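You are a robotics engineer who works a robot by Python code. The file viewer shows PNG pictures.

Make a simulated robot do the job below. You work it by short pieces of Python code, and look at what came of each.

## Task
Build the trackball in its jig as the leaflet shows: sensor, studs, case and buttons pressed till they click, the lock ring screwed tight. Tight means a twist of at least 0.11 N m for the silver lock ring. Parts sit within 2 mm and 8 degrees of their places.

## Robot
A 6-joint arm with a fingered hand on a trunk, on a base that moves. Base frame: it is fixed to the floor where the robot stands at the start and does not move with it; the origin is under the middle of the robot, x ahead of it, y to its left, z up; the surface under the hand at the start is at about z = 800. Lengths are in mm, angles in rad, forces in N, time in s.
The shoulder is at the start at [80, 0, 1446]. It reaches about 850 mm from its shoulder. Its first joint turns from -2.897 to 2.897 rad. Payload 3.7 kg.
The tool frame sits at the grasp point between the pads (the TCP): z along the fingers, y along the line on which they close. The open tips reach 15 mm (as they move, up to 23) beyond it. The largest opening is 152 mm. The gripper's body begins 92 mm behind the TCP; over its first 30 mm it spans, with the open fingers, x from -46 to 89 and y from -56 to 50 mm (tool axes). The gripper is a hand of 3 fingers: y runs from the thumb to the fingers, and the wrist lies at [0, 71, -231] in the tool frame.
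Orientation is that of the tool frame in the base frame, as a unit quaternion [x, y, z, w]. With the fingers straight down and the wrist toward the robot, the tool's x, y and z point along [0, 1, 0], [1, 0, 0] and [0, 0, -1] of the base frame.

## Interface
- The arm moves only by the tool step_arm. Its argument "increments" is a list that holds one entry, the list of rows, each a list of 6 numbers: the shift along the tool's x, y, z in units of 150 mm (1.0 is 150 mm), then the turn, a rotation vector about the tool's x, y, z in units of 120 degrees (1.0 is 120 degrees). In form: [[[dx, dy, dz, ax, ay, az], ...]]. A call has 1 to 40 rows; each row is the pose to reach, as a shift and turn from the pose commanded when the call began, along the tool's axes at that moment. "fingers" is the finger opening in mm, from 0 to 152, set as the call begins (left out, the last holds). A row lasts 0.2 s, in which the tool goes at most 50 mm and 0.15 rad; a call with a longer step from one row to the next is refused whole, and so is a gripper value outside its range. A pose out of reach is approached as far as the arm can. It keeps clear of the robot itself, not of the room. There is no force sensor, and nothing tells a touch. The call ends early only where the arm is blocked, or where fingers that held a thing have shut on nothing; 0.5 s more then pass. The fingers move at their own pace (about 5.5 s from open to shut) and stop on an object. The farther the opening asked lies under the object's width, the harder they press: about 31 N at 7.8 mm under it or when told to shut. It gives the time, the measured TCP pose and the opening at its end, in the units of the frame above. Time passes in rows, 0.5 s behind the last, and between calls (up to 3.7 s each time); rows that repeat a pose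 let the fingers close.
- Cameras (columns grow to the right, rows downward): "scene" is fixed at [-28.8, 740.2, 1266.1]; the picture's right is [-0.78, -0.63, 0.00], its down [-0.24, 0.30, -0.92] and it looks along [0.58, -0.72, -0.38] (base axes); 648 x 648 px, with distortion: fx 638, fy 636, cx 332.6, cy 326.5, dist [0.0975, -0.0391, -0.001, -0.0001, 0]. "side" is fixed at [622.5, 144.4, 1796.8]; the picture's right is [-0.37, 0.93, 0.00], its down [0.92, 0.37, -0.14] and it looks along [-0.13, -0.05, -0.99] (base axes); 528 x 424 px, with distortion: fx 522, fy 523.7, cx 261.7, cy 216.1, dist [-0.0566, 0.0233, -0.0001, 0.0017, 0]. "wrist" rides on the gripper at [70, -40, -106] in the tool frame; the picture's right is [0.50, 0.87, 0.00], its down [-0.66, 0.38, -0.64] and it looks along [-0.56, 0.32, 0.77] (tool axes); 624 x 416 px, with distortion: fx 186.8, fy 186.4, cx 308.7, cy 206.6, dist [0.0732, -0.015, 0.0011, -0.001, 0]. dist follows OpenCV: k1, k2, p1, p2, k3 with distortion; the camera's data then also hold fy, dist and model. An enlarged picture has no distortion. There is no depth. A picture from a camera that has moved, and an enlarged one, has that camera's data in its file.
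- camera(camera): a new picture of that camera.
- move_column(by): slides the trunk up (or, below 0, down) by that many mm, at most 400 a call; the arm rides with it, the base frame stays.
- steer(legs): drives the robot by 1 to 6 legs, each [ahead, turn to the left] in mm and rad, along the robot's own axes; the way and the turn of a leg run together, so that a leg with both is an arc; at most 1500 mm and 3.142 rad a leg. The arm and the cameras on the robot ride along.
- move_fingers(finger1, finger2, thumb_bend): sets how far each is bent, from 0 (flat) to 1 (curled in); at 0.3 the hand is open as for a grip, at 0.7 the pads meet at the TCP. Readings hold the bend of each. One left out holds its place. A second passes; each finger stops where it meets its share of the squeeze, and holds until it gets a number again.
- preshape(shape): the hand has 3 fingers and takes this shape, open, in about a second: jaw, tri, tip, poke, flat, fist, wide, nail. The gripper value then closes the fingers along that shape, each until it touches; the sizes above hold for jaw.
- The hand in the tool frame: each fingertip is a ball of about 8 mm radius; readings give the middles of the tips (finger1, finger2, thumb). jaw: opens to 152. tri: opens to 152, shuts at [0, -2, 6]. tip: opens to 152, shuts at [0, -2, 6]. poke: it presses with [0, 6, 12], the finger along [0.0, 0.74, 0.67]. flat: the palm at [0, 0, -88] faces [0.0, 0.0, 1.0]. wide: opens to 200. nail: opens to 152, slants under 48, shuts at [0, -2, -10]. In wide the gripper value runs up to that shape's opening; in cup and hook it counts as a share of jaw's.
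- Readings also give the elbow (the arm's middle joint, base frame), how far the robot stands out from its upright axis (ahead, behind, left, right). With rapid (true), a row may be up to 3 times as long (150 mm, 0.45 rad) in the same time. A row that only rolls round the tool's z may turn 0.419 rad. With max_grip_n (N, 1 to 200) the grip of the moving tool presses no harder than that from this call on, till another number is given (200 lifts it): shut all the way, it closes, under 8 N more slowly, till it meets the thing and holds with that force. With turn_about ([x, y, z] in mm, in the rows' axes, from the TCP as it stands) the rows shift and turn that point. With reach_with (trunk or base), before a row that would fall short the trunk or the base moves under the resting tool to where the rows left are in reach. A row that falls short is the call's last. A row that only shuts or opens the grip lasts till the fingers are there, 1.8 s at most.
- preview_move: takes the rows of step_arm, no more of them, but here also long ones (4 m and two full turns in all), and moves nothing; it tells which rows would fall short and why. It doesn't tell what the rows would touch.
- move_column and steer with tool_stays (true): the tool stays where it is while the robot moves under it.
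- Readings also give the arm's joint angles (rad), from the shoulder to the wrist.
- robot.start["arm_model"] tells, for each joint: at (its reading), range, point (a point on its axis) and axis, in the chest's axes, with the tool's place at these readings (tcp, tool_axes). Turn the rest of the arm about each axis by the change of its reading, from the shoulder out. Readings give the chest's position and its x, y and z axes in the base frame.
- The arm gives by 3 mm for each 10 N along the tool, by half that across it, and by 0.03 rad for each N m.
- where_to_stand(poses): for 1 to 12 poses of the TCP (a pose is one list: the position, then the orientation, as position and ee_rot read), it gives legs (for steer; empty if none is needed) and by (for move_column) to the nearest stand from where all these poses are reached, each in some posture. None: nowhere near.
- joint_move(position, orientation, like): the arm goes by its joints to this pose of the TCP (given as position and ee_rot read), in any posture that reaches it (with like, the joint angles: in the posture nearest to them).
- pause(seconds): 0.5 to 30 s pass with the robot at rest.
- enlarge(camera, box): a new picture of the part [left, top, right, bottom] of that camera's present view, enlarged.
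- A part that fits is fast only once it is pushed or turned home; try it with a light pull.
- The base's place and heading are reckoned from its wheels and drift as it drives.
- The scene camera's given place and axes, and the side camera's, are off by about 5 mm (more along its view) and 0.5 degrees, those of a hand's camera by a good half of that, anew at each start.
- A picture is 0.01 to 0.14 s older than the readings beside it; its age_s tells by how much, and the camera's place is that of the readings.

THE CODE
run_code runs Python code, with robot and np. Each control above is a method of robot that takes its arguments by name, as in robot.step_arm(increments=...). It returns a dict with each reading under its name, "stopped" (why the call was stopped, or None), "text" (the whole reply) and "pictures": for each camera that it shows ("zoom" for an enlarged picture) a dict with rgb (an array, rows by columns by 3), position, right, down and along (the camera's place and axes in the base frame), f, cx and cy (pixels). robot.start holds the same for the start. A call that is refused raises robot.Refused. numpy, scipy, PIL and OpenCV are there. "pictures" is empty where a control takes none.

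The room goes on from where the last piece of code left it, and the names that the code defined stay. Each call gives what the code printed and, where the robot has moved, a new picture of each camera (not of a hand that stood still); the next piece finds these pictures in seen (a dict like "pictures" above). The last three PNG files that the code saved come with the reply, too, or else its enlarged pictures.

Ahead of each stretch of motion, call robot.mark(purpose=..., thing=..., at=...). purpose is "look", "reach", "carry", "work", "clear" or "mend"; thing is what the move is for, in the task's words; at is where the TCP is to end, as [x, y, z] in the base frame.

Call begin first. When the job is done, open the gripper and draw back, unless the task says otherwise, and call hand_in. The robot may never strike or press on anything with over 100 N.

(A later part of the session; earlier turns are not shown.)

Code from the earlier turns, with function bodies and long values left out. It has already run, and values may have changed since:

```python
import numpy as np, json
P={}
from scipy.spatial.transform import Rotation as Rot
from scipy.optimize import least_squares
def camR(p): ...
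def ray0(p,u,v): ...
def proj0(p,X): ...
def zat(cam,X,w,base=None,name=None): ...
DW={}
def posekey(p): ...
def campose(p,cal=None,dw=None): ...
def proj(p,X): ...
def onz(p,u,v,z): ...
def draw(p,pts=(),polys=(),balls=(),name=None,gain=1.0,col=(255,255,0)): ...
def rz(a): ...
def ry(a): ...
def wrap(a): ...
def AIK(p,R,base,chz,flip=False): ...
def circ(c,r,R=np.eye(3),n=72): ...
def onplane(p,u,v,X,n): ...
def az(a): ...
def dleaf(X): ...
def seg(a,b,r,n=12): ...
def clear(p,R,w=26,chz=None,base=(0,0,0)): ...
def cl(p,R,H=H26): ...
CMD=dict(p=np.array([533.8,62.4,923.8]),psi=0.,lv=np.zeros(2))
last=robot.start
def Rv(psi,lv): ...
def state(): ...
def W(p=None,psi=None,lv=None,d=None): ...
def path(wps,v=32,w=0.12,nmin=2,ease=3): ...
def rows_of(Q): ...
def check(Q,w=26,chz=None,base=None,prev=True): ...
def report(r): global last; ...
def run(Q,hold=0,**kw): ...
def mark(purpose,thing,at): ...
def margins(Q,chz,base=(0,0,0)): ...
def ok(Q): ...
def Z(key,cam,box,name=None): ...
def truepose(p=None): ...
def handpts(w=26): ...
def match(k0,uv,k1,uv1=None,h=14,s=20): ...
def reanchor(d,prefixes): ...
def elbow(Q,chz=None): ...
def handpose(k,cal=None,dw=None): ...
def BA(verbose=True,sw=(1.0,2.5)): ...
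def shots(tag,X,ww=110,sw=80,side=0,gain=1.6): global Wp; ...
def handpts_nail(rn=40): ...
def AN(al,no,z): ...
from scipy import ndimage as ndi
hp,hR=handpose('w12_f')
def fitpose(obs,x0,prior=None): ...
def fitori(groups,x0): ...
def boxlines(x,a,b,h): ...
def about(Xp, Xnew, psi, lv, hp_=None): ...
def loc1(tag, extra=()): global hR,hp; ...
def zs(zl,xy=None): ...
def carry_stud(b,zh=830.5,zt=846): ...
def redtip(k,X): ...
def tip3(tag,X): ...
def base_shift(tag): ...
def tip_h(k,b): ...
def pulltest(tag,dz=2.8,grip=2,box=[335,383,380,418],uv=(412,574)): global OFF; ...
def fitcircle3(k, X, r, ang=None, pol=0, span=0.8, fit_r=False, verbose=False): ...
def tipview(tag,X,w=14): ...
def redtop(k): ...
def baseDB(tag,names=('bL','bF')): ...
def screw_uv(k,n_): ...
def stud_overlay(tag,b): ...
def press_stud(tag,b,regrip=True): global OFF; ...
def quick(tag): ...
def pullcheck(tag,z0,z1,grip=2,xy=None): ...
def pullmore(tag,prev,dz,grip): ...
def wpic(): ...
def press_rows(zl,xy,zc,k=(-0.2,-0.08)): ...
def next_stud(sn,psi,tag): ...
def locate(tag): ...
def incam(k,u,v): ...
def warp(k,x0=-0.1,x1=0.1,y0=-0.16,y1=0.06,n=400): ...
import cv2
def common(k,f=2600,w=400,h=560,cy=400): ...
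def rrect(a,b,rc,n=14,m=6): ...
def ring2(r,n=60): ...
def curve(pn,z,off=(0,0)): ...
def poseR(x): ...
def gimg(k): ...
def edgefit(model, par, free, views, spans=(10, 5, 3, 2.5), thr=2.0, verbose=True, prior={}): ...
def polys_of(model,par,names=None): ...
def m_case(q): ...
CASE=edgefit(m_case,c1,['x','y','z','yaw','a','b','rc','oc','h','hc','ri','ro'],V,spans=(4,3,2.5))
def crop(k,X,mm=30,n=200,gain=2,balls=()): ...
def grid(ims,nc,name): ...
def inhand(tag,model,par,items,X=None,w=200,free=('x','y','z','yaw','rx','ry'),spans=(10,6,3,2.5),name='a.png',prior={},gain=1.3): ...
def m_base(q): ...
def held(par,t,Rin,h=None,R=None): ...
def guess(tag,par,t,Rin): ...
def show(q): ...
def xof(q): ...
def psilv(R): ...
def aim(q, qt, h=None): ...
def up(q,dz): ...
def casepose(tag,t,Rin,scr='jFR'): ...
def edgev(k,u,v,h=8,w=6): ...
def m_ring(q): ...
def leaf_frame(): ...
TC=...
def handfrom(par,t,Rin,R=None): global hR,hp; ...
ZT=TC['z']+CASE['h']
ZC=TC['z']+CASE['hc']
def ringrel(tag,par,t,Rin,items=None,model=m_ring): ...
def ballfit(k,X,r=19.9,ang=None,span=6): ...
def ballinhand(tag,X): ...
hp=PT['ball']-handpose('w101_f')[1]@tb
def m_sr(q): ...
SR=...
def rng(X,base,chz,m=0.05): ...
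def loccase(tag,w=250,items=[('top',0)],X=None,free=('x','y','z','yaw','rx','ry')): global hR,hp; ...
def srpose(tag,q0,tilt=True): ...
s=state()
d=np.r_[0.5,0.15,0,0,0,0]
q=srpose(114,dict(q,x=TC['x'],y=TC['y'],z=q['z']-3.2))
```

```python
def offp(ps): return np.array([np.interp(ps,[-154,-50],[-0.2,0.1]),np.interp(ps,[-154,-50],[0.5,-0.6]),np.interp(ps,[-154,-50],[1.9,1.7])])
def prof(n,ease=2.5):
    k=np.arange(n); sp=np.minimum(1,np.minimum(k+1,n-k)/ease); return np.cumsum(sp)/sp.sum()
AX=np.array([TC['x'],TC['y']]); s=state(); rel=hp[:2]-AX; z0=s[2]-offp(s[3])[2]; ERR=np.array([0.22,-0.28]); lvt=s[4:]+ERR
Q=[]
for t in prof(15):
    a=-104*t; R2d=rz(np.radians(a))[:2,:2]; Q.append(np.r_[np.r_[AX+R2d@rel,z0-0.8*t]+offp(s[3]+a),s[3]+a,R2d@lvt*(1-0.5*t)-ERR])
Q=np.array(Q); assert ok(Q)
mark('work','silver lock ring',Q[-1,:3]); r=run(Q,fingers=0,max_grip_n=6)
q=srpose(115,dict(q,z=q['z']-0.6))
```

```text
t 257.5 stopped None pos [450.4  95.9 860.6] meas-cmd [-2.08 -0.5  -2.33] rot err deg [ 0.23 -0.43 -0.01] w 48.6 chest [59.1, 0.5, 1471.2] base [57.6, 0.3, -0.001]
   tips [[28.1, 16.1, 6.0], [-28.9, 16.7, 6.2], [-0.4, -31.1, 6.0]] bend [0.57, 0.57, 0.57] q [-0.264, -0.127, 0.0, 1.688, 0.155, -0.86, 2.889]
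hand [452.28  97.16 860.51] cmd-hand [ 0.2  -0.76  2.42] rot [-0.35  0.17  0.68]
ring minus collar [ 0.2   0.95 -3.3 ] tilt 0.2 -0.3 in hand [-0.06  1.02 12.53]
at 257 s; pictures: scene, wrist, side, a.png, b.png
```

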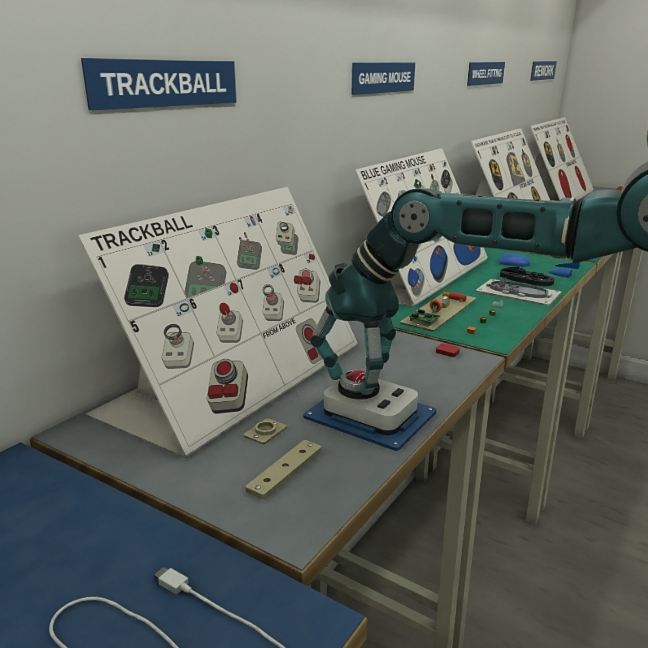

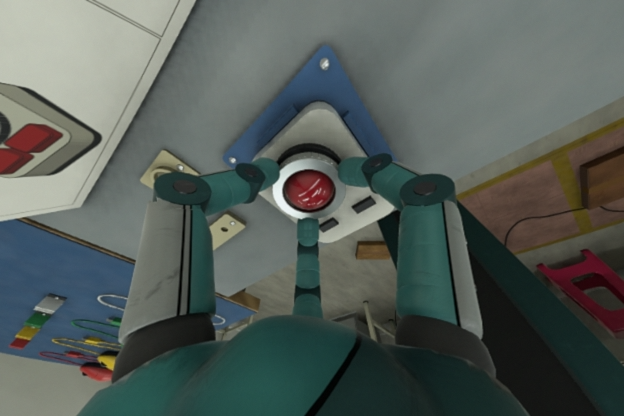

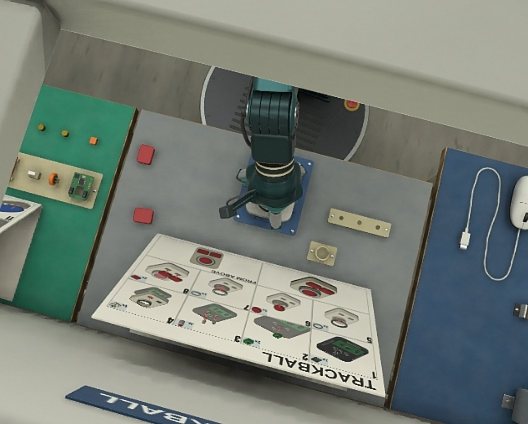

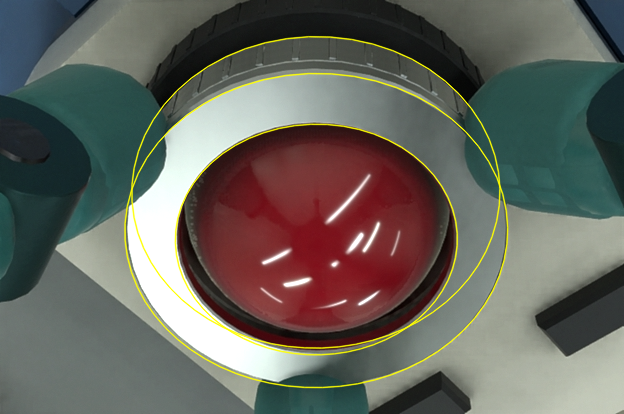

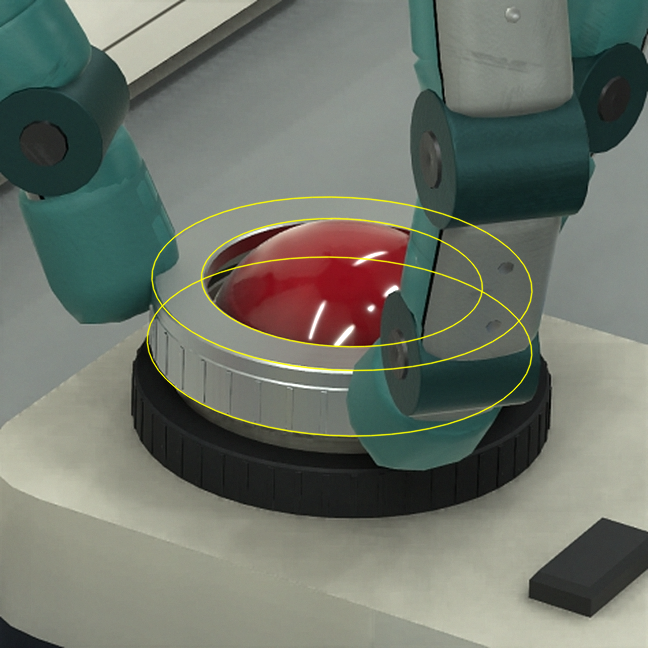

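```python
def knurl(k,show=False):
    # phase of the knurl ribs as the wrist camera sees them (ring placed by a fit in the same picture)
    h,R=handpose(k); q=edgefit(m_sr,dict(SR,x=h[0],y=h[1],z=h[2]-14),['x','y','z'],{k:[('to',-1),('ti',1),('bo',1)]},spans=(16,10,5,3),verbose=False)
    ca=np.degrees(np.arctan2(R[1,1],R[0,1]))+120; a=np.arange(-35,35,0.1); g=P[k]['rgb'].astype(float).mean(2); I=0
    for z in np.linspace(1.5,5.5,9):
        uv=proj(k,np.array([[q['x'],q['y'],q['z']+z]+27.1*az(ca+t) for t in a])); I=I+ndi.map_coordinates(g,[uv[:,1],uv[:,0]],order=1)
    d=np.abs(I-ndi.median_filter(I,41)); c=(d*np.exp(2j*np.pi*a/10)).sum(); return round(np.degrees(np.angle(c))/36,2),round(abs(c)/d.sum(),2),R.T@(np.array(xof(q)[:3])-h)
def m_stack(q):
    d=m_sr(SR); d={k:(v[0]+[0,0,q['g']],v[1]) for k,v in d.items()}; d['kb']=curve(ring2(29.4),0); return d
def ringh(k,g0):
    V={k:[('ti',1),('bo',1),('kb',1)]}; q=dict(x=TC['x'],y=TC['y'],z=ZT,yaw=0,rx=0,ry=0,g=g0)
    q=edgefit(m_stack,q,['x','y','g'],V,spans=(8,5,3),verbose=False); draw(k,polys=polys_of(m_stack,q),name='b.png',gain=1.5); return q['g']
for t in (114,115): print(knurl(f'w{t}_s'),ringh(f'sc{t}_c',11.8))
GAP=ringh('sc115_c',11.8); TURN=104.
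def stroke(tag,a0=-43.,a1=-154.,grip=6,n=7):
    global GAP,TURN
    s=state(); zt=ZT+GAP+13.7; lv=-ERR
    Qb=[s]+[np.r_[np.r_[AX,zt]+offp(ps),ps,s[4:]] for ps in s[3]+(a0-s[3])*prof(7,2)]
    if np.abs(s[4:]-lv).max()>0.01:
        run(np.array([np.r_[s[:4],(s[4:]+lv)/2],np.r_[np.r_[AX,zt]+offp(s[3]),s[3]+4,lv]]),fingers=61); s=state(); Qb=[np.r_[np.r_[AX,zt]+offp(ps),ps,lv] for ps in s[3]+(a0-s[3])*prof(6,2)]
    run(np.array(Qb),fingers=61)
    run(np.array([state()]*3),fingers=0,max_grip_n=grip); Z(f'w{tag}a_s','wrist',[248,145,368,225]); k0=knurl(f'w{tag}a_s')
    run(np.array([np.r_[np.r_[AX,zt-0.3-0.6*t]+offp(a0+(a1-a0)*t),a0+(a1-a0)*t,lv] for t in prof(n,2)]))
    Z(f'w{tag}_s','wrist',[248,145,368,225]); k1=knurl(f'w{tag}_s'); P[f'sc{tag}_c']=zat('scene',[451,96,850],64); g=ringh(f'sc{tag}_c',GAP-0.4); TURN+=a0-a1
    print('knurl',k0,k1,'gap',round(g,2),'sank',round(GAP-g,2),'turned',TURN); d=GAP-g; GAP=g
    grid([draw(f'w{tag}a_s',gain=1.2),draw(f'w{tag}_s',gain=1.2)],2,'a.png'); return (k1[0]-k0[0]+5)%10-5,d
mark('work','silver lock ring',[*AX,861]); print(stroke(116))
```

```text
(np.float64(-4.71), np.float64(0.71), array([-0.44,  1.41, 14.05])) 11.898609073539289
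(np.float64(-3.86), np.float64(0.62), array([-0.39,  1.48, 13.57])) 11.370037980988686
t 258.4 stopped None pos [450.   97.  859.7] meas-cmd [-1.03  0.8  -3.64] rot err deg [ 0.01 -0.02 -0.  ] w 56.3 chest [59.6, 0.5, 1471.2] base [57.6, 0.3, -0.001]
   tips [[32.4, 17.4, 5.9], [-31.6, 18.3, 6.2], [-0.4, -37.8, 6.2]] bend [0.55, 0.55, 0.55] q [-0.243, -0.119, 0.0, 1.682, 0.225, -0.894, 2.779]
t 260.0 stopped None pos [449.5  96.6 859.6] meas-cmd [-1.83  1.5  -3.54] rot err deg [ 0.06 -0.13 -0.12] w 59.9 chest [59.5, 0.7, 1471.2] base [57.6, 0.3, -0.001]
   tips [[32.7, 18.7, 6.1], [-33.2, 18.7, 6.3], [0.5, -39.3, 6.0]] bend [0.54, 0.54, 0.54] q [-0.131, 0.209, 0.0, 1.293, 0.555, -1.929, 0.967]
t 261.3 stopped None pos [449.2  95.4 860.6] meas-cmd [-2.13  0.3  -2.54] rot err deg [ 0.1  -0.23 -0.23] w 48.1 chest [59.4, 0.8, 1471.2] base [57.6, 0.3, -0.001]
   tips [[29.1, 17.4, 6.1], [-28.4, 16.0, 6.0], [0.3, -32.0, 6.0]] bend [0.57, 0.57, 0.58] q [-0.131, 0.208, 0.0, 1.295, 0.555, -1.927, 0.967]
t 263.1 stopped None pos [450.7  97.  861. ] meas-cmd [-0.33  0.8  -1.44] rot err deg [ 0.26 -0.04 -0.42] w 48.1 chest [59.5, 0.6, 1471.2] base [57.6, 0.3, -0.001]
   tips [[28.8, 16.2, 6.2], [-28.4, 16.0, 6.0], [0.3, -32.0, 6.0]] bend [0.57, 0.57, 0.58] q [-0.26, -0.122, 0.0, 1.681, 0.157, -0.871, 2.894]
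knurl (np.float64(4.11), np.float64(0.72), array([ 0.03,  0.67, 13.42])) (np.float64(4.3), np.float64(0.61), array([-0.15,  0.78, 13.14])) gap 10.76 sank 0.61 turned 215.0
(np.float64(0.1899999999999995), np.float64(0.6062955603487463))
at 263 s; pictures: scene, wrist, side, b.png, a.png
```

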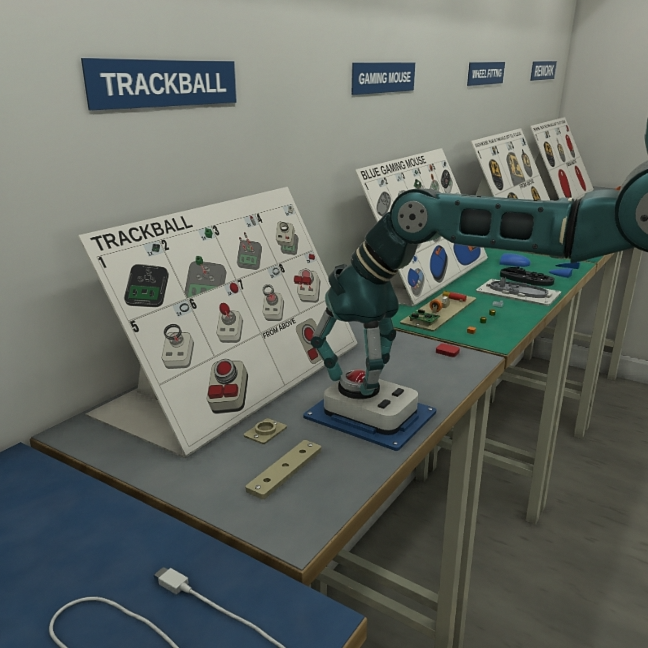

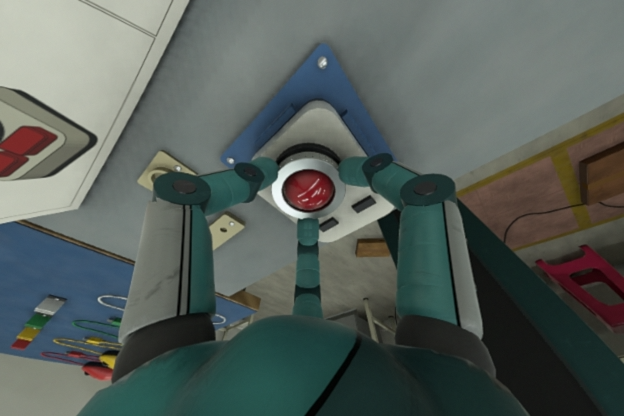

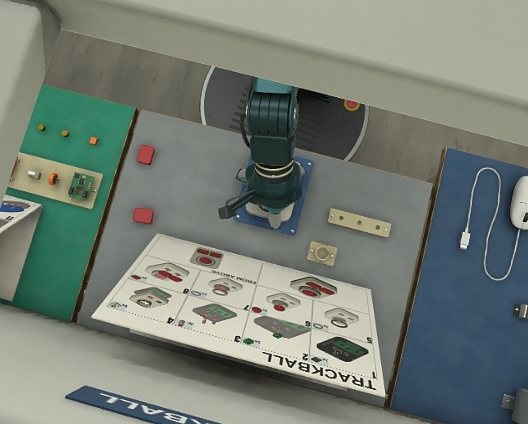

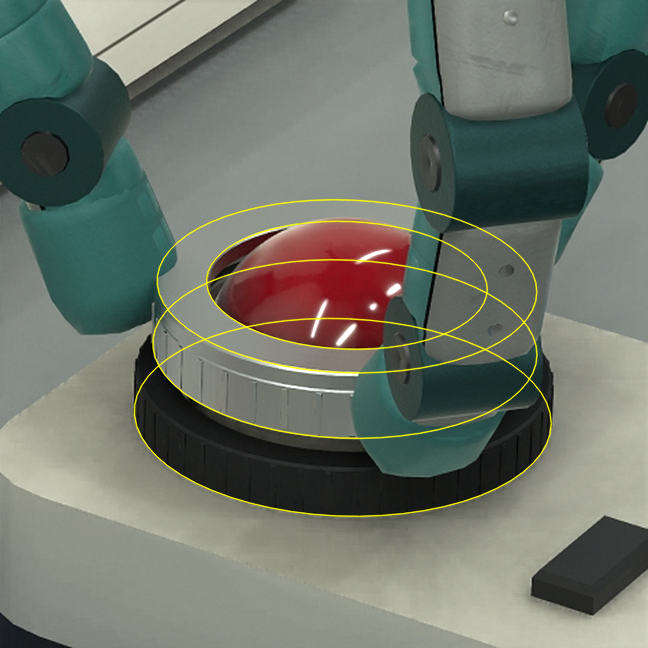

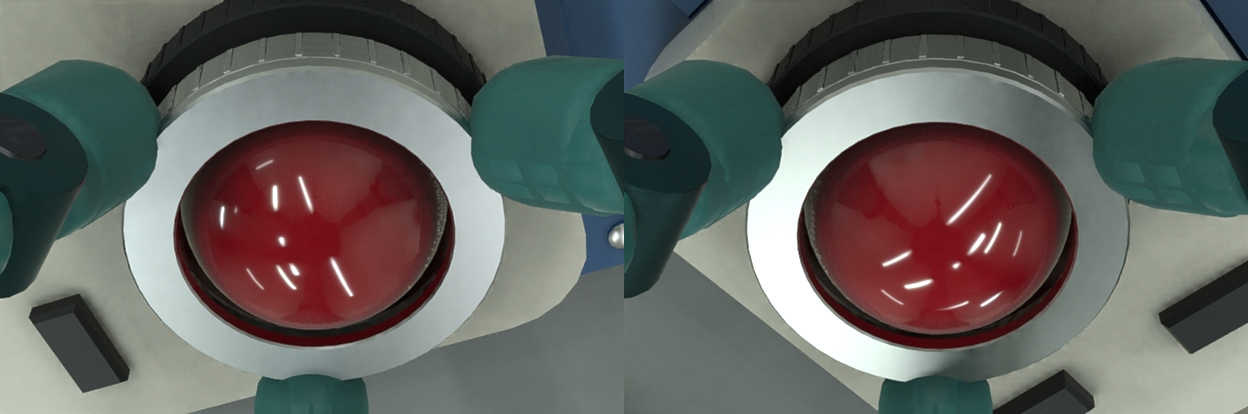

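```python
tag=116
for i in range(3):
    tag+=1; sl,d=stroke(tag); print('slip',sl,'sank',d)
    if abs(sl)>1.0 or d<0.4: break
```

```text
t 266.2 stopped None pos [450.6  94.6 861.5] meas-cmd [-0.73 -0.5  -1.04] rot err deg [ 0.06 -0.13  0.03] w 59.2 chest [59.6, 0.5, 1471.2] base [57.6, 0.3, -0.001]
   tips [[34.1, 18.9, 5.7], [-34.5, 18.8, 6.6], [-0.2, -38.6, 7.2]] bend [0.54, 0.54, 0.55] q [-0.129, 0.209, 0.0, 1.29, 0.553, -1.927, 0.962]
t 267.6 stopped None pos [450.3  94.7 861.1] meas-cmd [-1.03 -0.4  -1.44] rot err deg [ 0.21 -0.19 -0.08] w 48.7 chest [59.4, 0.6, 1471.2] base [57.6, 0.3, -0.001]
   tips [[29.2, 17.6, 6.0], [-27.8, 16.2, 5.9], [0.2, -33.4, 6.4]] bend [0.57, 0.58, 0.57] q [-0.129, 0.208, 0.0, 1.29, 0.555, -1.925, 0.962]
t 269.4 stopped None pos [449.6  96.5 859.5] meas-cmd [-1.43  0.3  -2.34] rot err deg [ 0.17 -0.39 -0.17] w 48.7 chest [59.8, 0.7, 1471.2] base [57.6, 0.3, -0.001]
   tips [[29.6, 16.0, 6.3], [-27.8, 16.2, 5.9], [0.2, -33.4, 6.4]] bend [0.57, 0.57, 0.58] q [-0.26, -0.124, 0.0, 1.681, 0.157, -0.867, 2.892]
knurl (np.float64(3.94), np.float64(0.69), array([ 0.31,  0.63, 13.25])) (np.float64(-4.7), np.float64(0.68), array([-0.1 ,  0.77, 13.16])) gap 10.18 sank 0.58 turned 326.0
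slip 1.3599999999999994 sank 0.5797969306525808
at 269 s; pictures: scene, wrist, side, b.png, a.png
```

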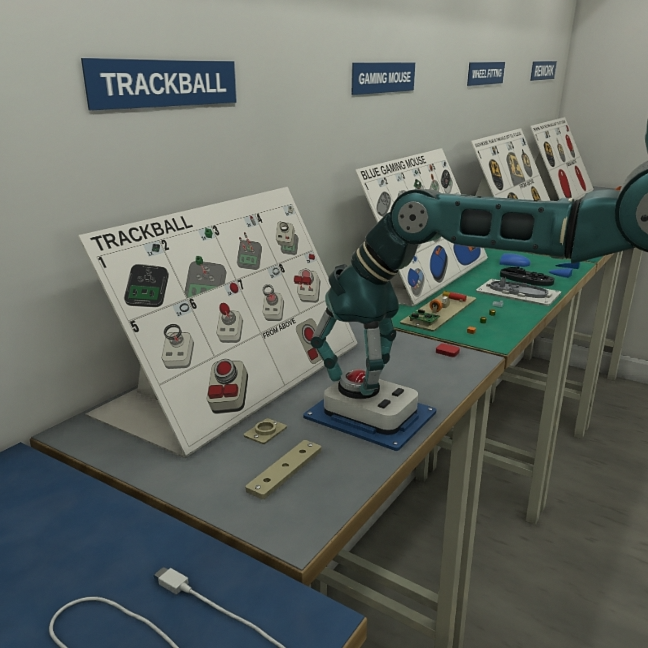

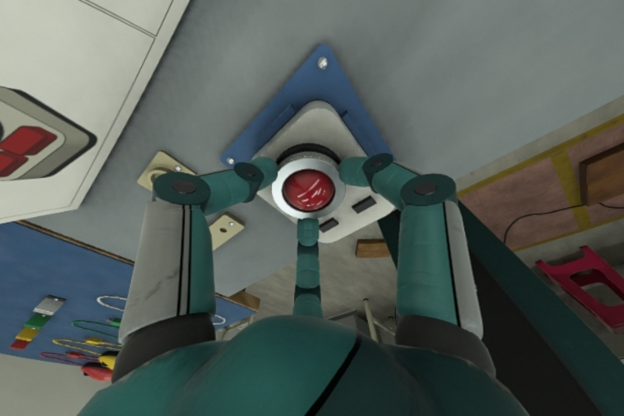

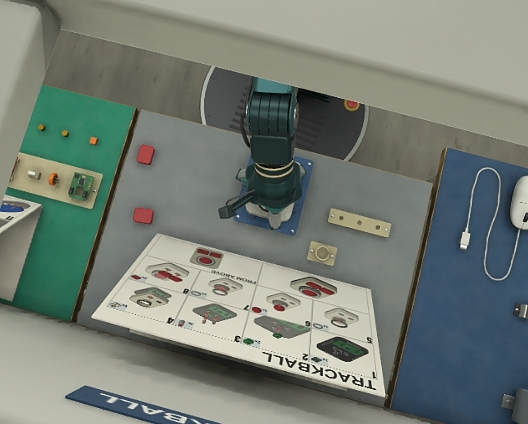

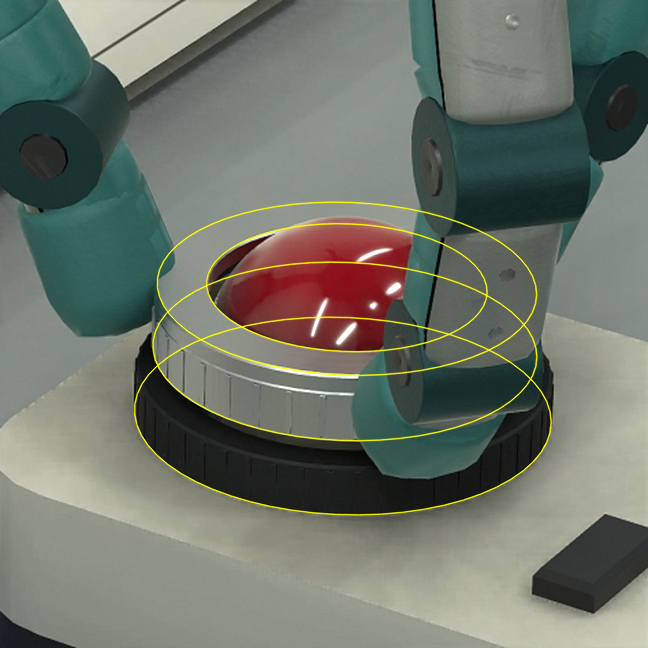

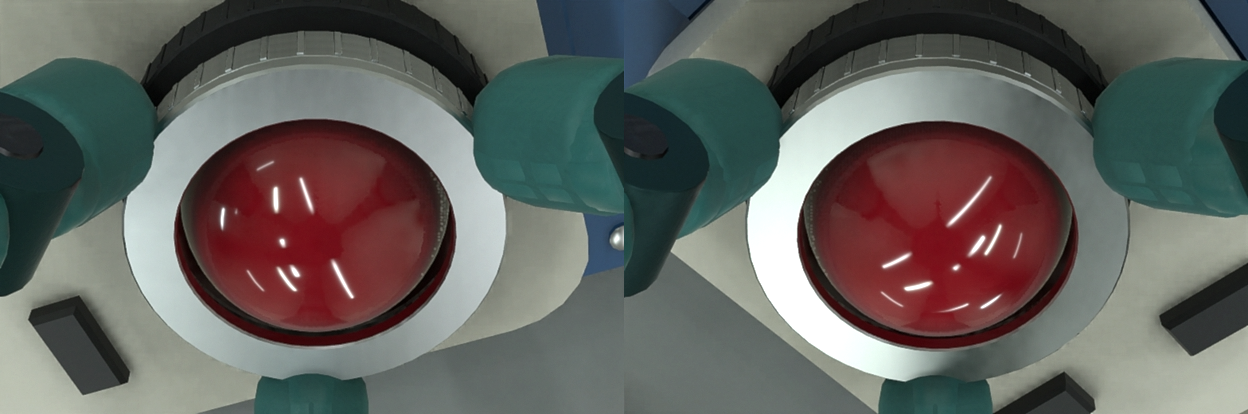

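```python
for i in range(4):
    tag+=1; sl,d=stroke(tag); print('slip',sl,'sank',d)
    if not(-0.6<sl<1.9) or d<0.45: break
```

```text
t 272.3 stopped None pos [450.8  95.5 860.8] meas-cmd [-0.53  0.4  -1.16] rot err deg [-0.05 -0.17 -0.08] w 59.0 chest [59.5, 0.7, 1471.2] base [57.6, 0.3, -0.001]
   tips [[34.0, 18.4, 6.2], [-33.7, 19.2, 6.0], [-0.5, -39.8, 7.2]] bend [0.54, 0.54, 0.55] q [-0.131, 0.209, 0.0, 1.292, 0.552, -1.925, 0.963]
t 273.7 stopped None pos [450.8  95.8 860.3] meas-cmd [-0.53  0.7  -1.66] rot err deg [-0.09 -0.07 -0.33] w 46.8 chest [59.5, 0.7, 1471.2] base [57.6, 0.3, -0.001]
   tips [[28.0, 15.4, 6.5], [-27.4, 16.7, 6.1], [0.5, -31.9, 5.7]] bend [0.57, 0.58, 0.58] q [-0.133, 0.209, 0.0, 1.29, 0.553, -1.922, 0.969]
t 275.5 stopped None pos [451.4  95.5 858.2] meas-cmd [ 0.37 -0.7  -3.06] rot err deg [ 0.2  -0.13 -0.17] w 47.5 chest [59.4, 0.5, 1471.2] base [57.6, 0.3, -0.001]
   tips [[28.0, 15.4, 6.5], [-29.0, 16.7, 6.0], [0.5, -31.9, 5.7]] bend [0.57, 0.58, 0.58] q [-0.26, -0.12, 0.0, 1.676, 0.157, -0.867, 2.889]
knurl (np.float64(4.14), np.float64(0.7), array([-0.12,  0.47, 13.66])) (np.float64(4.76), np.float64(0.68), array([-0.41,  0.77, 13.29])) gap 9.52 sank 0.66 turned 437.0
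slip 0.6200000000000001 sank 0.661354406510922
t 278.5 stopped None pos [450.8  95.2 858.6] meas-cmd [-0.53  0.1  -2.69] rot err deg [ 0.1  -0.23  0.03] w 59.0 chest [59.3, 0.5, 1471.2] base [57.6, 0.3, -0.001]
   tips [[34.5, 18.8, 6.5], [-33.4, 18.4, 6.2], [0.5, -39.0, 6.6]] bend [0.54, 0.54, 0.55] q [-0.129, 0.211, 0.0, 1.281, 0.553, -1.922, 0.958]
t 279.9 stopped None pos [450.8  95.5 858.6] meas-cmd [-0.53  0.4  -2.69] rot err deg [ 0.1  -0.23  0.03] w 47.1 chest [59.7, 0.7, 1471.2] base [57.6, 0.3, -0.001]
   tips [[28.7, 16.0, 6.4], [-27.4, 16.1, 5.9], [-0.3, -31.4, 6.2]] bend [0.57, 0.57, 0.58] q [-0.129, 0.211, 0.0, 1.283, 0.553, -1.922, 0.96]
t 281.8 stopped None pos [451.   96.1 859. ] meas-cmd [-0.03 -0.1  -1.59] rot err deg [ 0.   -0.01 -0.17] w 46.8 chest [59.2, 0.4, 1471.2] base [57.6, 0.3, -0.001]
   tips [[27.5, 15.8, 5.8], [-27.4, 16.1, 5.9], [-0.3, -31.4, 6.2]] bend [0.57, 0.57, 0.58] q [-0.26, -0.12, 0.0, 1.672, 0.157, -0.864, 2.889]
knurl (np.float64(2.93), np.float64(0.7), array([-0.13,  0.37, 13.16])) (np.float64(2.84), np.float64(0.62), array([-0.28,  0.75, 12.88])) gap 8.93 sank 0.6 turned 548.0
slip -0.08999999999999986 sank 0.5956571408268196
t 284.7 stopped None pos [451.   95.4 858.6] meas-cmd [-0.33  0.3  -2.1 ] rot err deg [ 0.3  -0.4   0.03] w 59.5 chest [59.3, 0.7, 1471.2] base [57.6, 0.3, -0.001]
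   tips [[33.9, 19.3, 6.3], [-33.6, 20.0, 7.2], [-0.3, -38.9, 6.6]] bend [0.54, 0.54, 0.54] q [-0.131, 0.208, 0.0, 1.288, 0.553, -1.92, 0.958]
t 286.0 stopped None pos [450.9  94.8 858.3] meas-cmd [-0.43 -0.3  -2.4 ] rot err deg [ 0.3  -0.4  -0.33] w 49.2 chest [59.4, 0.6, 1471.2] base [57.6, 0.3, -0.001]
   tips [[27.9, 16.3, 5.4], [-28.1, 15.7, 6.3], [-0.2, -32.6, 5.2]] bend [0.57, 0.57, 0.57] q [-0.131, 0.208, 0.0, 1.285, 0.553, -1.915, 0.962]
t 287.8 stopped None pos [450.9  96.  857.2] meas-cmd [-0.13 -0.2  -2.8 ] rot err deg [ 0.07 -0.33 -0.01] w 49.2 chest [59.3, 0.5, 1471.2] base [57.6, 0.3, -0.001]
   tips [[27.9, 16.3, 5.4], [-28.1, 15.7, 6.3], [-0.2, -32.6, 5.2]] bend [0.57, 0.57, 0.57] q [-0.26, -0.124, 0.0, 1.672, 0.157, -0.857, 2.887]
knurl (np.float64(3.56), np.float64(0.65), array([-0.38,  0.37, 13.21])) (np.float64(4.59), np.float64(0.61), array([-0.55,  0.66, 13.  ])) gap 8.31 sank 0.62 turned 659.0
slip 1.0299999999999994 sank 0.6204412876849865
t 290.7 stopped None pos [450.8  95.8 858.3] meas-cmd [-0.53  0.7  -1.78] rot err deg [ 0.25 -0.29  0.14] w 59.9 chest [59.4, 0.6, 1471.2] base [57.6, 0.3, -0.001]
   tips [[32.1, 19.1, 6.2], [-33.6, 19.4, 6.3], [-0.5, -39.2, 7.1]] bend [0.54, 0.54, 0.54] q [-0.131, 0.209, 0.0, 1.283, 0.553, -1.922, 0.955]
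t 292.1 stopped None pos [450.9  95.9 857.8] meas-cmd [-0.43  0.8  -2.28] rot err deg [-0.   -0.28 -0.23] w 48.0 chest [59.6, 0.6, 1471.2] base [57.6, 0.3, -0.001]
   tips [[28.3, 15.6, 5.6], [-26.5, 15.7, 6.2], [0.8, -32.0, 5.9]] bend [0.57, 0.58, 0.57] q [-0.133, 0.209, 0.0, 1.283, 0.55, -1.918, 0.96]
t 294.0 stopped None pos [451.4  96.4 857.7] meas-cmd [ 0.37  0.2  -1.68] rot err deg [ 0.07 -0.33  0.4 ] w 49.1 chest [59.5, 0.7, 1471.2] base [57.6, 0.3, -0.001]
   tips [[28.5, 17.4, 6.1], [-28.4, 16.0, 5.6], [0.8, -32.0, 5.9]] bend [0.57, 0.57, 0.57] q [-0.26, -0.122, 0.0, 1.672, 0.162, -0.86, 2.876]
knurl (np.float64(3.2), np.float64(0.69), array([ 0.07,  0.59, 13.67])) (np.float64(-1.9), np.float64(0.6), array([-0.26,  0.98, 13.54])) gap 7.95 sank 0.35 turned 770.0
slip 4.9 sank 0.35364993049905813
at 294 s; pictures: scene, wrist, side, b.png, a.png
```

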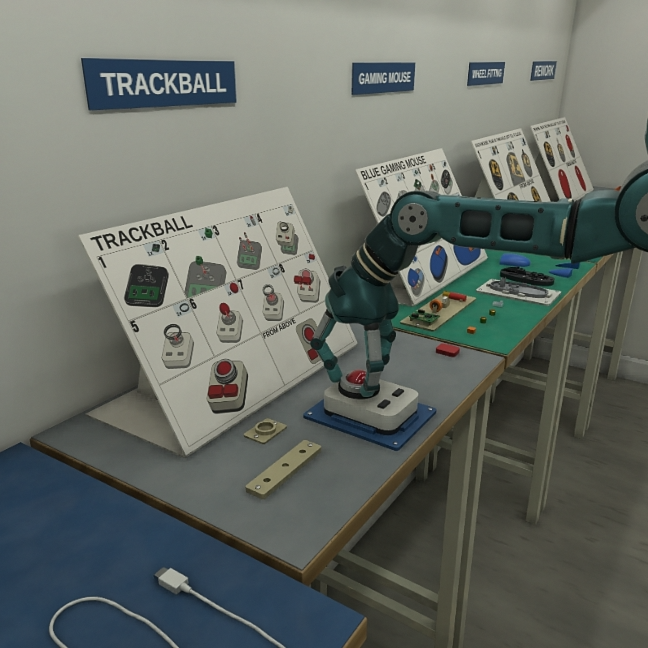

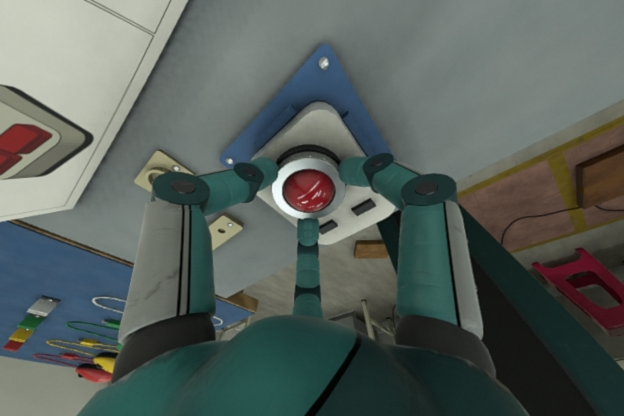

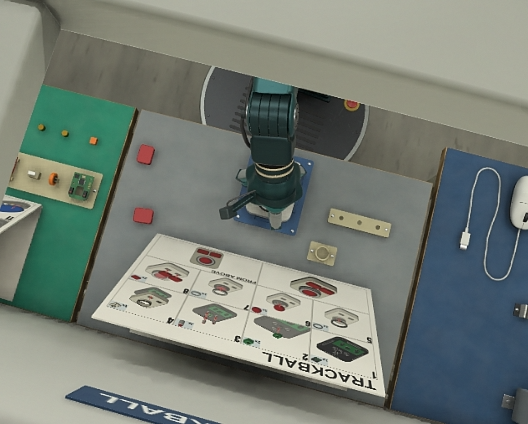

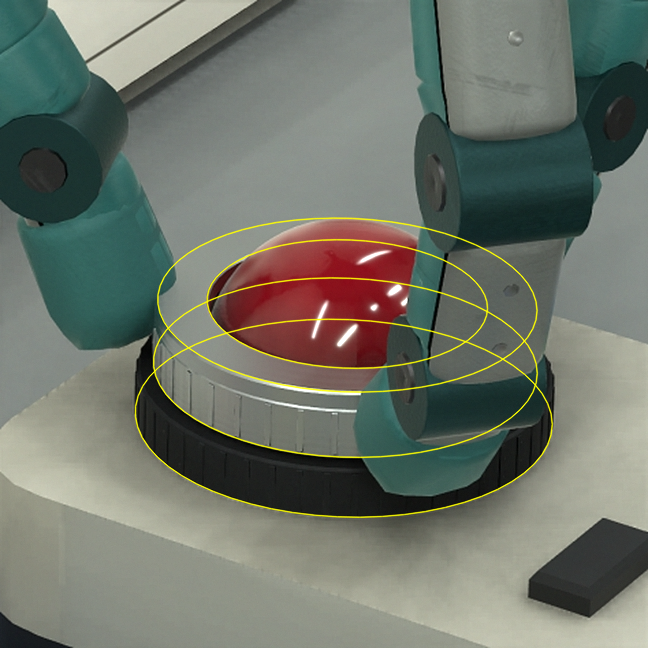

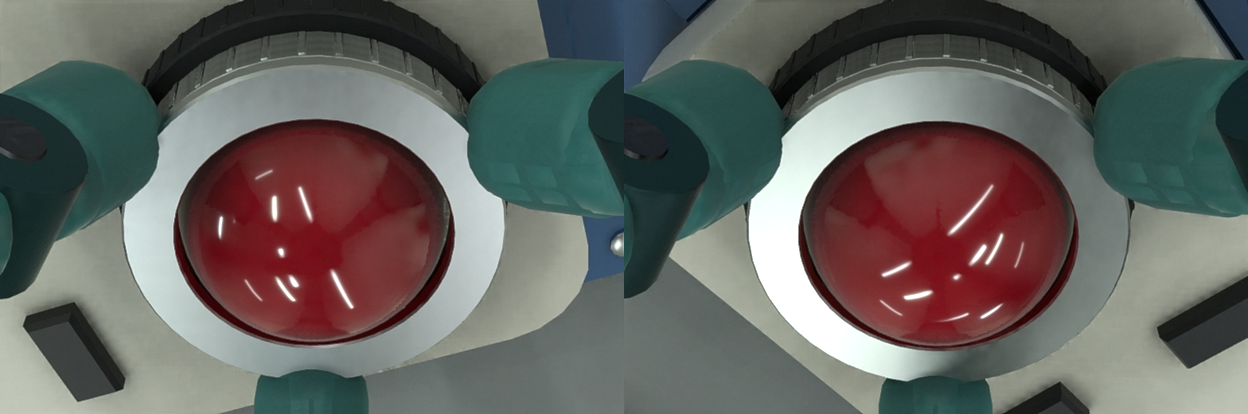

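```python
BX=[[0,0,312,208],[312,0,624,208],[0,208,312,416],[312,208,624,416],[208,20,416,158]]
for i,b in enumerate(BX): Z(f'w122a_{i}','wrist',b)
Z('sc122a','scene',[335,372,383,420]); qa=np.array(last['arm joint angles']) if 'arm joint angles' in last else None
mark('clear','silver lock ring',CMD['p']+[0,0,25])
r=run(np.array([state()]*2),fingers=60)
for i,b in enumerate(BX): Z(f'w122b_{i}','wrist',b)
Z('sc122b','scene',[335,372,383,420])
def relmotion(ta,tb):
    A=[];Bq=[];Dp=[]
    for i in range(len(BX)):
        a,b=P[f'{ta}_{i}'],P[f'{tb}_{i}']; ga,gb=[cv2.cvtColor(p['rgb'],cv2.COLOR_RGB2GRAY) for p in (a,b)]
        pts=cv2.goodFeaturesToTrack(ga,80,0.03,10); p2,st,err=cv2.calcOpticalFlowPyrLK(ga,gb,pts,None,winSize=(21,21))
        for u,v,s_ in zip(pts[:,0],p2[:,0],st[:,0]):
            o,d=ray0(a,*u); U=proj0(P['w97_f'],P['w97_f']['position']+camR(P['w97_f'])@camR(a).T@d*100)[0]
            hand=(105<U[0]<505 and U[1]>150) or (U[1]>330 and 70<U[0]<540) or (215<U[0]<400 and U[1]>95)
            if s_ and not hand:
                A.append(camR(a).T@d); Bq.append(camR(b).T@ray0(b,*v)[1]); t=(802-o[2])/d[2] if d[2]<-0.02 else 2000; X=o+d*t
                if X[0]*0.993+X[1]*0.118<340 and d[2]<-0.02: t=-o[2]/d[2]*0.7
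                o_,E_,S_=leaf_frame(); tl=((o_-o)@E_[:,2])/(d@E_[:,2]); c_=(o+d*tl-o_)@E_
                if tl>0 and 0<c_[0]<S_[0] and 0<c_[1]<S_[1]: t=tl
                Dp.append(t)
    A,Bq,Dp=map(np.array,(A,Bq,Dp)); Rc=camR(P[f'{ta}_0'])
    def f(x):
        Y=Rot.from_rotvec(-Rc.T@np.radians(x[:3])).apply(A*Dp[:,None]-Rc.T@x[3:]); return (np.cross(Y/np.linalg.norm(Y,axis=1)[:,None],Bq)*1000).ravel()
    s=least_squares(f,np.zeros(6),loss='cauchy',f_scale=0.5); print(len(A),np.median(np.abs(s.fun))); return s.x
x=relmotion('w122a','w122b'); print('turn deg',x[:3],'shift',x[3:],'twist N m',np.radians(-x[2])/0.03)
grid([draw('sc122a',gain=1.6),draw('sc122b',gain=1.6)],2,'a.png')
```

```text
t 295.3 stopped None pos [451.2  96.1 857.5] meas-cmd [ 0.17 -0.1  -1.88] rot err deg [ 0.07 -0.33 -0.17] w 58.1 chest [59.5, 0.6, 1471.2] base [57.6, 0.3, -0.001]
   tips [[32.9, 18.6, 6.1], [-32.9, 19.0, 7.1], [-0.3, -37.1, 7.3]] bend [0.54, 0.54, 0.55] q [-0.262, -0.124, 0.0, 1.672, 0.154, -0.859, 2.892]
53 0.16976862934889314
turn deg [ 0.04  0.02 -0.58] shift [-0.65 -0.94 -0.22] twist N m 0.3391240997362679
at 295 s; pictures: scene, wrist, side, a.png
```

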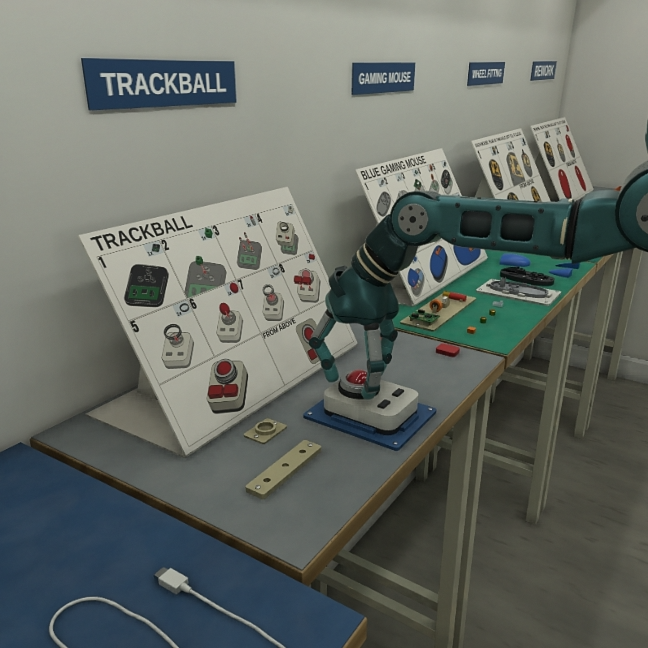

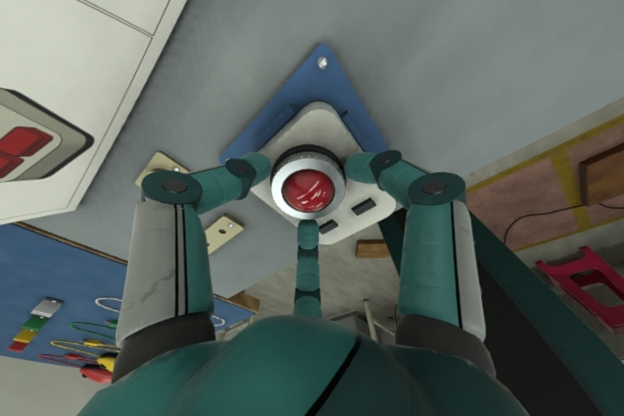

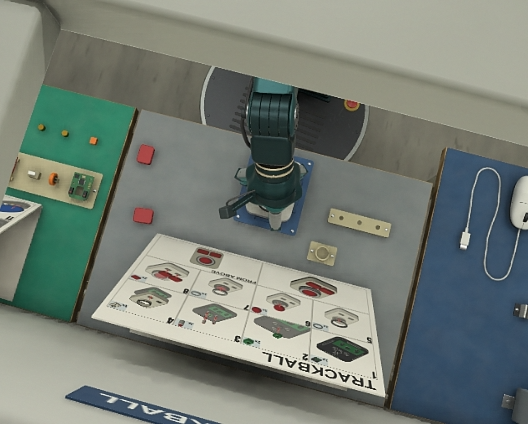

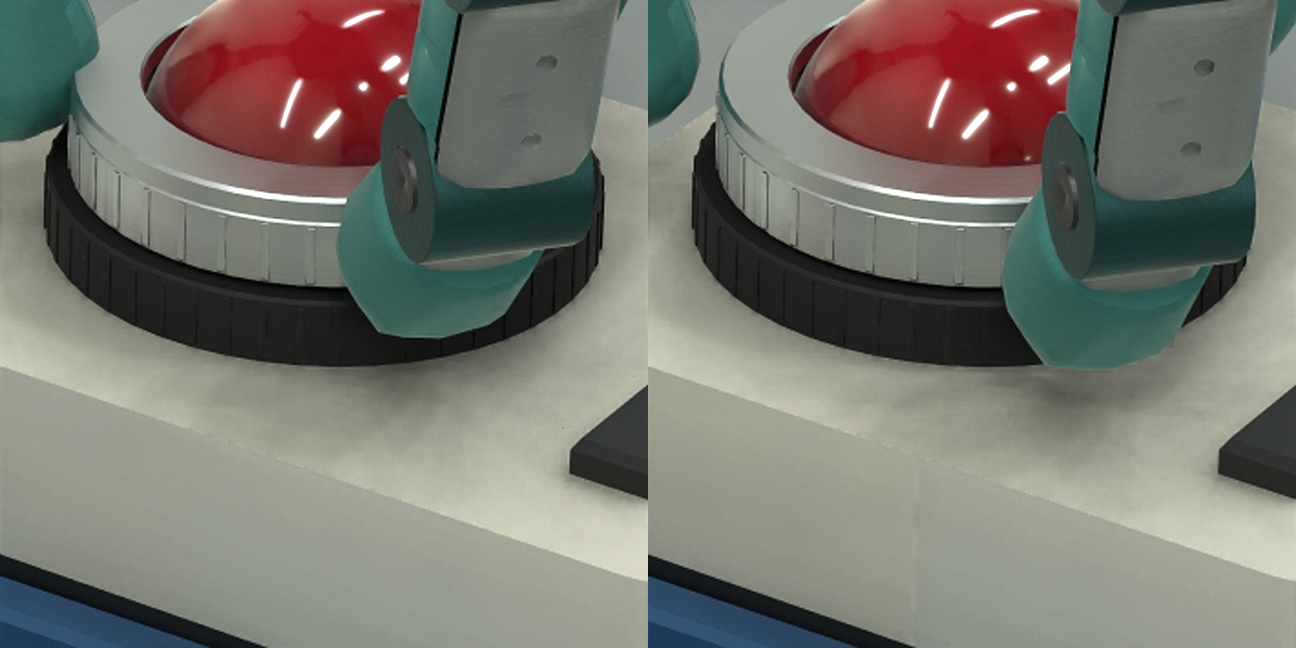

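```python
P['si122_bn']=zat('side',[457,-165,806],44); P['si122_bf']=zat('side',[569,-122,806],44); P['sc122_bn']=zat('scene',[457,-165,806],44)
grid([cv2.resize(draw(k,gain=1.6),None,fx=1,fy=1)[:414,:528] for k in ('si122_bn','si122_bf','w92_bn','w92_bf')],2,'a.png')
grid([draw('sc122_bn',gain=1.6),draw('sc92_pl',gain=2)],2,'b.png'); draw('si92_pl',gain=2,name='c.png');
```

```text
at 295 s; pictures: a.png, b.png, c.png
```

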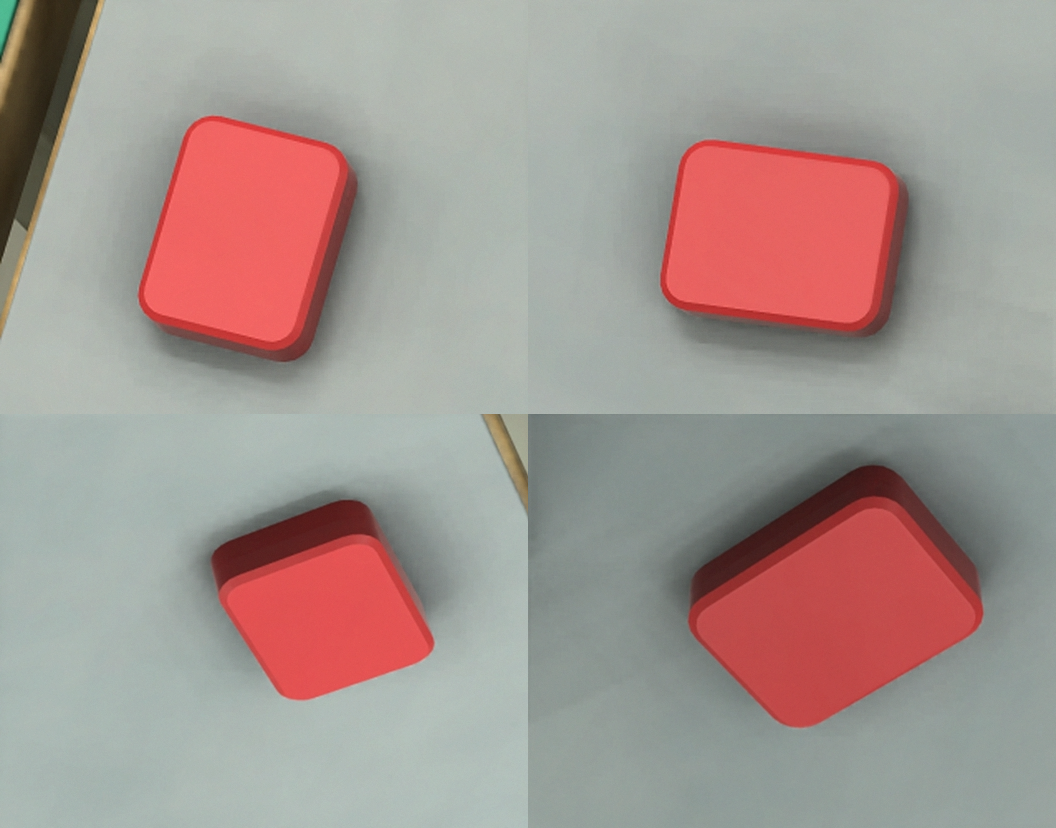

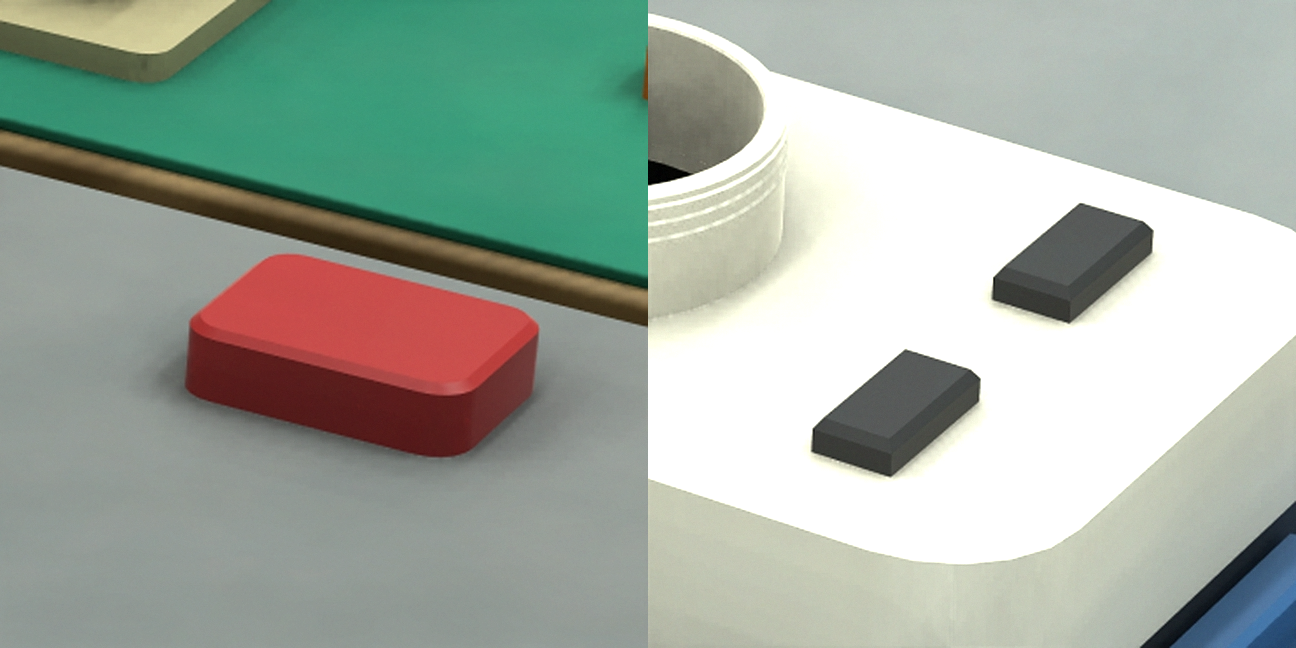

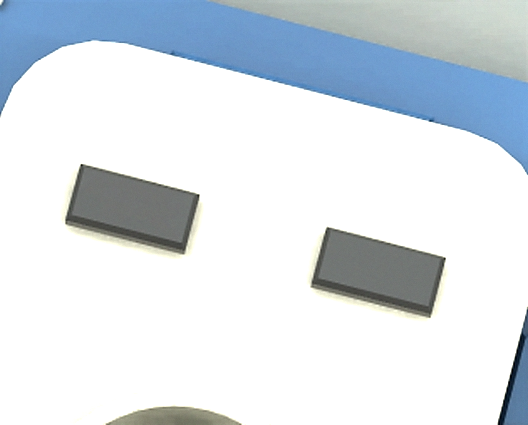

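```python
def m_bt(q):
    rr=rrect(q['a'],q['b'],q['rc'],n=9,m=5); ch=q['ch']
    return dict(top=curve(rrect(q['a']-ch,q['b']-ch,q['rc']-ch,n=9,m=5),q['h']),sh=curve(rr,q['h']-q['cv']),bot=curve(rr,0))
IB=[('top',1),('sh',1),('bot',1),('top',-1)]
X=onz('si122_bn',241,231,810.5); BN=dict(x=X[0],y=X[1],z=801.7,yaw=7,rx=0,ry=0,a=17.5,b=13.5,rc=5,ch=1.1,cv=1.2,h=9)
VN={'si122_bn':[('top',1),('sh',0),('bot',1)],'sc122_bn':IB}
BN=edgefit(m_bt,BN,['x','y','yaw'],VN,spans=(6,4)); BN=edgefit(m_bt,BN,['x','y','z','yaw','a','b','rc','ch','cv','h'],VN,spans=(4,3,2))
X=onz('si122_bf',250,234,810.5); BF=dict(BN,x=X[0],y=X[1],yaw=104); VF={'si122_bf':[('top',1),('sh',0),('bot',1)],'sc1_bf':IB}
BF=edgefit(m_bt,BF,['x','y','z','yaw'],VF,spans=(6,4,3,2))
grid([draw(k,gain=1.3,polys=polys_of(m_bt,b))[:424,:528] if k[1]=='i' else draw(k,gain=1.3,polys=polys_of(m_bt,b))[100:524,60:588] for k,b in (('si122_bn',BN),('si122_bf',BF),('sc122_bn',BN),('sc1_bf',BF))],2,'a.png')
def m_pl(q):
    d=dict(top=curve(rrect(58,44.03,16.15),CASE['h'],(-20,0)))
    for n_,sg in (('L',1),('R',-1)):
        o=(q['px'],sg*q['py']); d['p'+n_]=curve(rrect(q['pa'],q['pb'],0.05,n=7,m=2),CASE['h'],o); d['s'+n_]=curve(rrect(q['pa'],q['pb'],0.05,n=7,m=2),CASE['h']+q['ph']-0.9,o); d['t'+n_]=curve(rrect(q['pa']-0.8,q['pb']-0.8,0.05,n=7,m=2),CASE['h']+q['ph'],o)
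    return d
PL=dict(TC,px=-52,py=20,pa=4.5,pb=9.7,ph=3.7)
VP={'sc92_pl':[('top',0),('pL',1),('pR',1),('tL',-1),('tR',-1)],'si92_pl':[('top',0),('pL',1),('pR',1),('sL',-1),('sR',-1)],'si92_c':[('top',0)]}
PL=edgefit(m_pl,PL,['x','y','z','yaw','px','py','pa','pb','ph'],VP,spans=(8,5,3,2))
draw('sc92_pl',polys=polys_of(m_pl,PL),name='b.png');
```

```text
{'x': 457.88, 'y': -165.84, 'yaw': 7.23}
[('si122_bn', 'top', 26, 0.04), ('si122_bn', 'sh', 54, 0.11), ('si122_bn', 'bot', 20, 0.08), ('sc122_bn', 'sh', 10, 0.39), ('sc122_bn', 'top', 27, 0.24)]
{'x': 457.83, 'y': -166.05, 'z': 801.05, 'yaw': 7.2, 'a': 17.55, 'b': 13.57, 'rc': 5.0, 'ch': 1.14, 'cv': 1.35, 'h': 9.31}
[('si122_bn', 'top', 26, 0.01), ('si122_bn', 'sh', 51, 0.02), ('si122_bn', 'bot', 25, 0.02), ('sc122_bn', 'top', 3, 0.24), ('sc122_bn', 'sh', 14, 0.02), ('sc122_bn', 'bot', 15, 0.03), ('sc122_bn', 'top', 26, 0.04)]
{'x': 569.43, 'y': -122.15, 'z': 801.01, 'yaw': 103.98}
[('si122_bf', 'top', 14, 0.04), ('si122_bf', 'sh', 41, 0.03), ('si122_bf', 'bot', 23, 0.02), ('sc1_bf', 'top', 5, 0.2), ('sc1_bf', 'sh', 26, 0.03), ('sc1_bf', 'bot', 26, 0.01), ('sc1_bf', 'top', 15, 0.02)]
{'x': 451.18, 'y': 95.73, 'z': 814.81, 'yaw': 6.79, 'px': -51.98, 'py': 19.93, 'pa': 4.69, 'pb': 9.65, 'ph': 3.99}
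[('sc92_pl', 'top', 37, 0.07), ('sc92_pl', 'pL', 18, 0.01), ('sc92_pl', 'pR', 18, 0.02), ('sc92_pl', 'tL', 18, 0.02), ('sc92_pl', 'tR', 18, 0.01), ('si92_pl', 'top', 24, 0.02), ('si92_pl', 'pL', 9, 0.02), ('si92_pl', 'pR', 9, 0.02), ('si92_pl', 'sL', 9, 0.02), ('si92_pl', 'sR', 9, 0.02), ('si92_c', 'top', 70, 0.04)]
at 295 s; pictures: a.png, b.png
```

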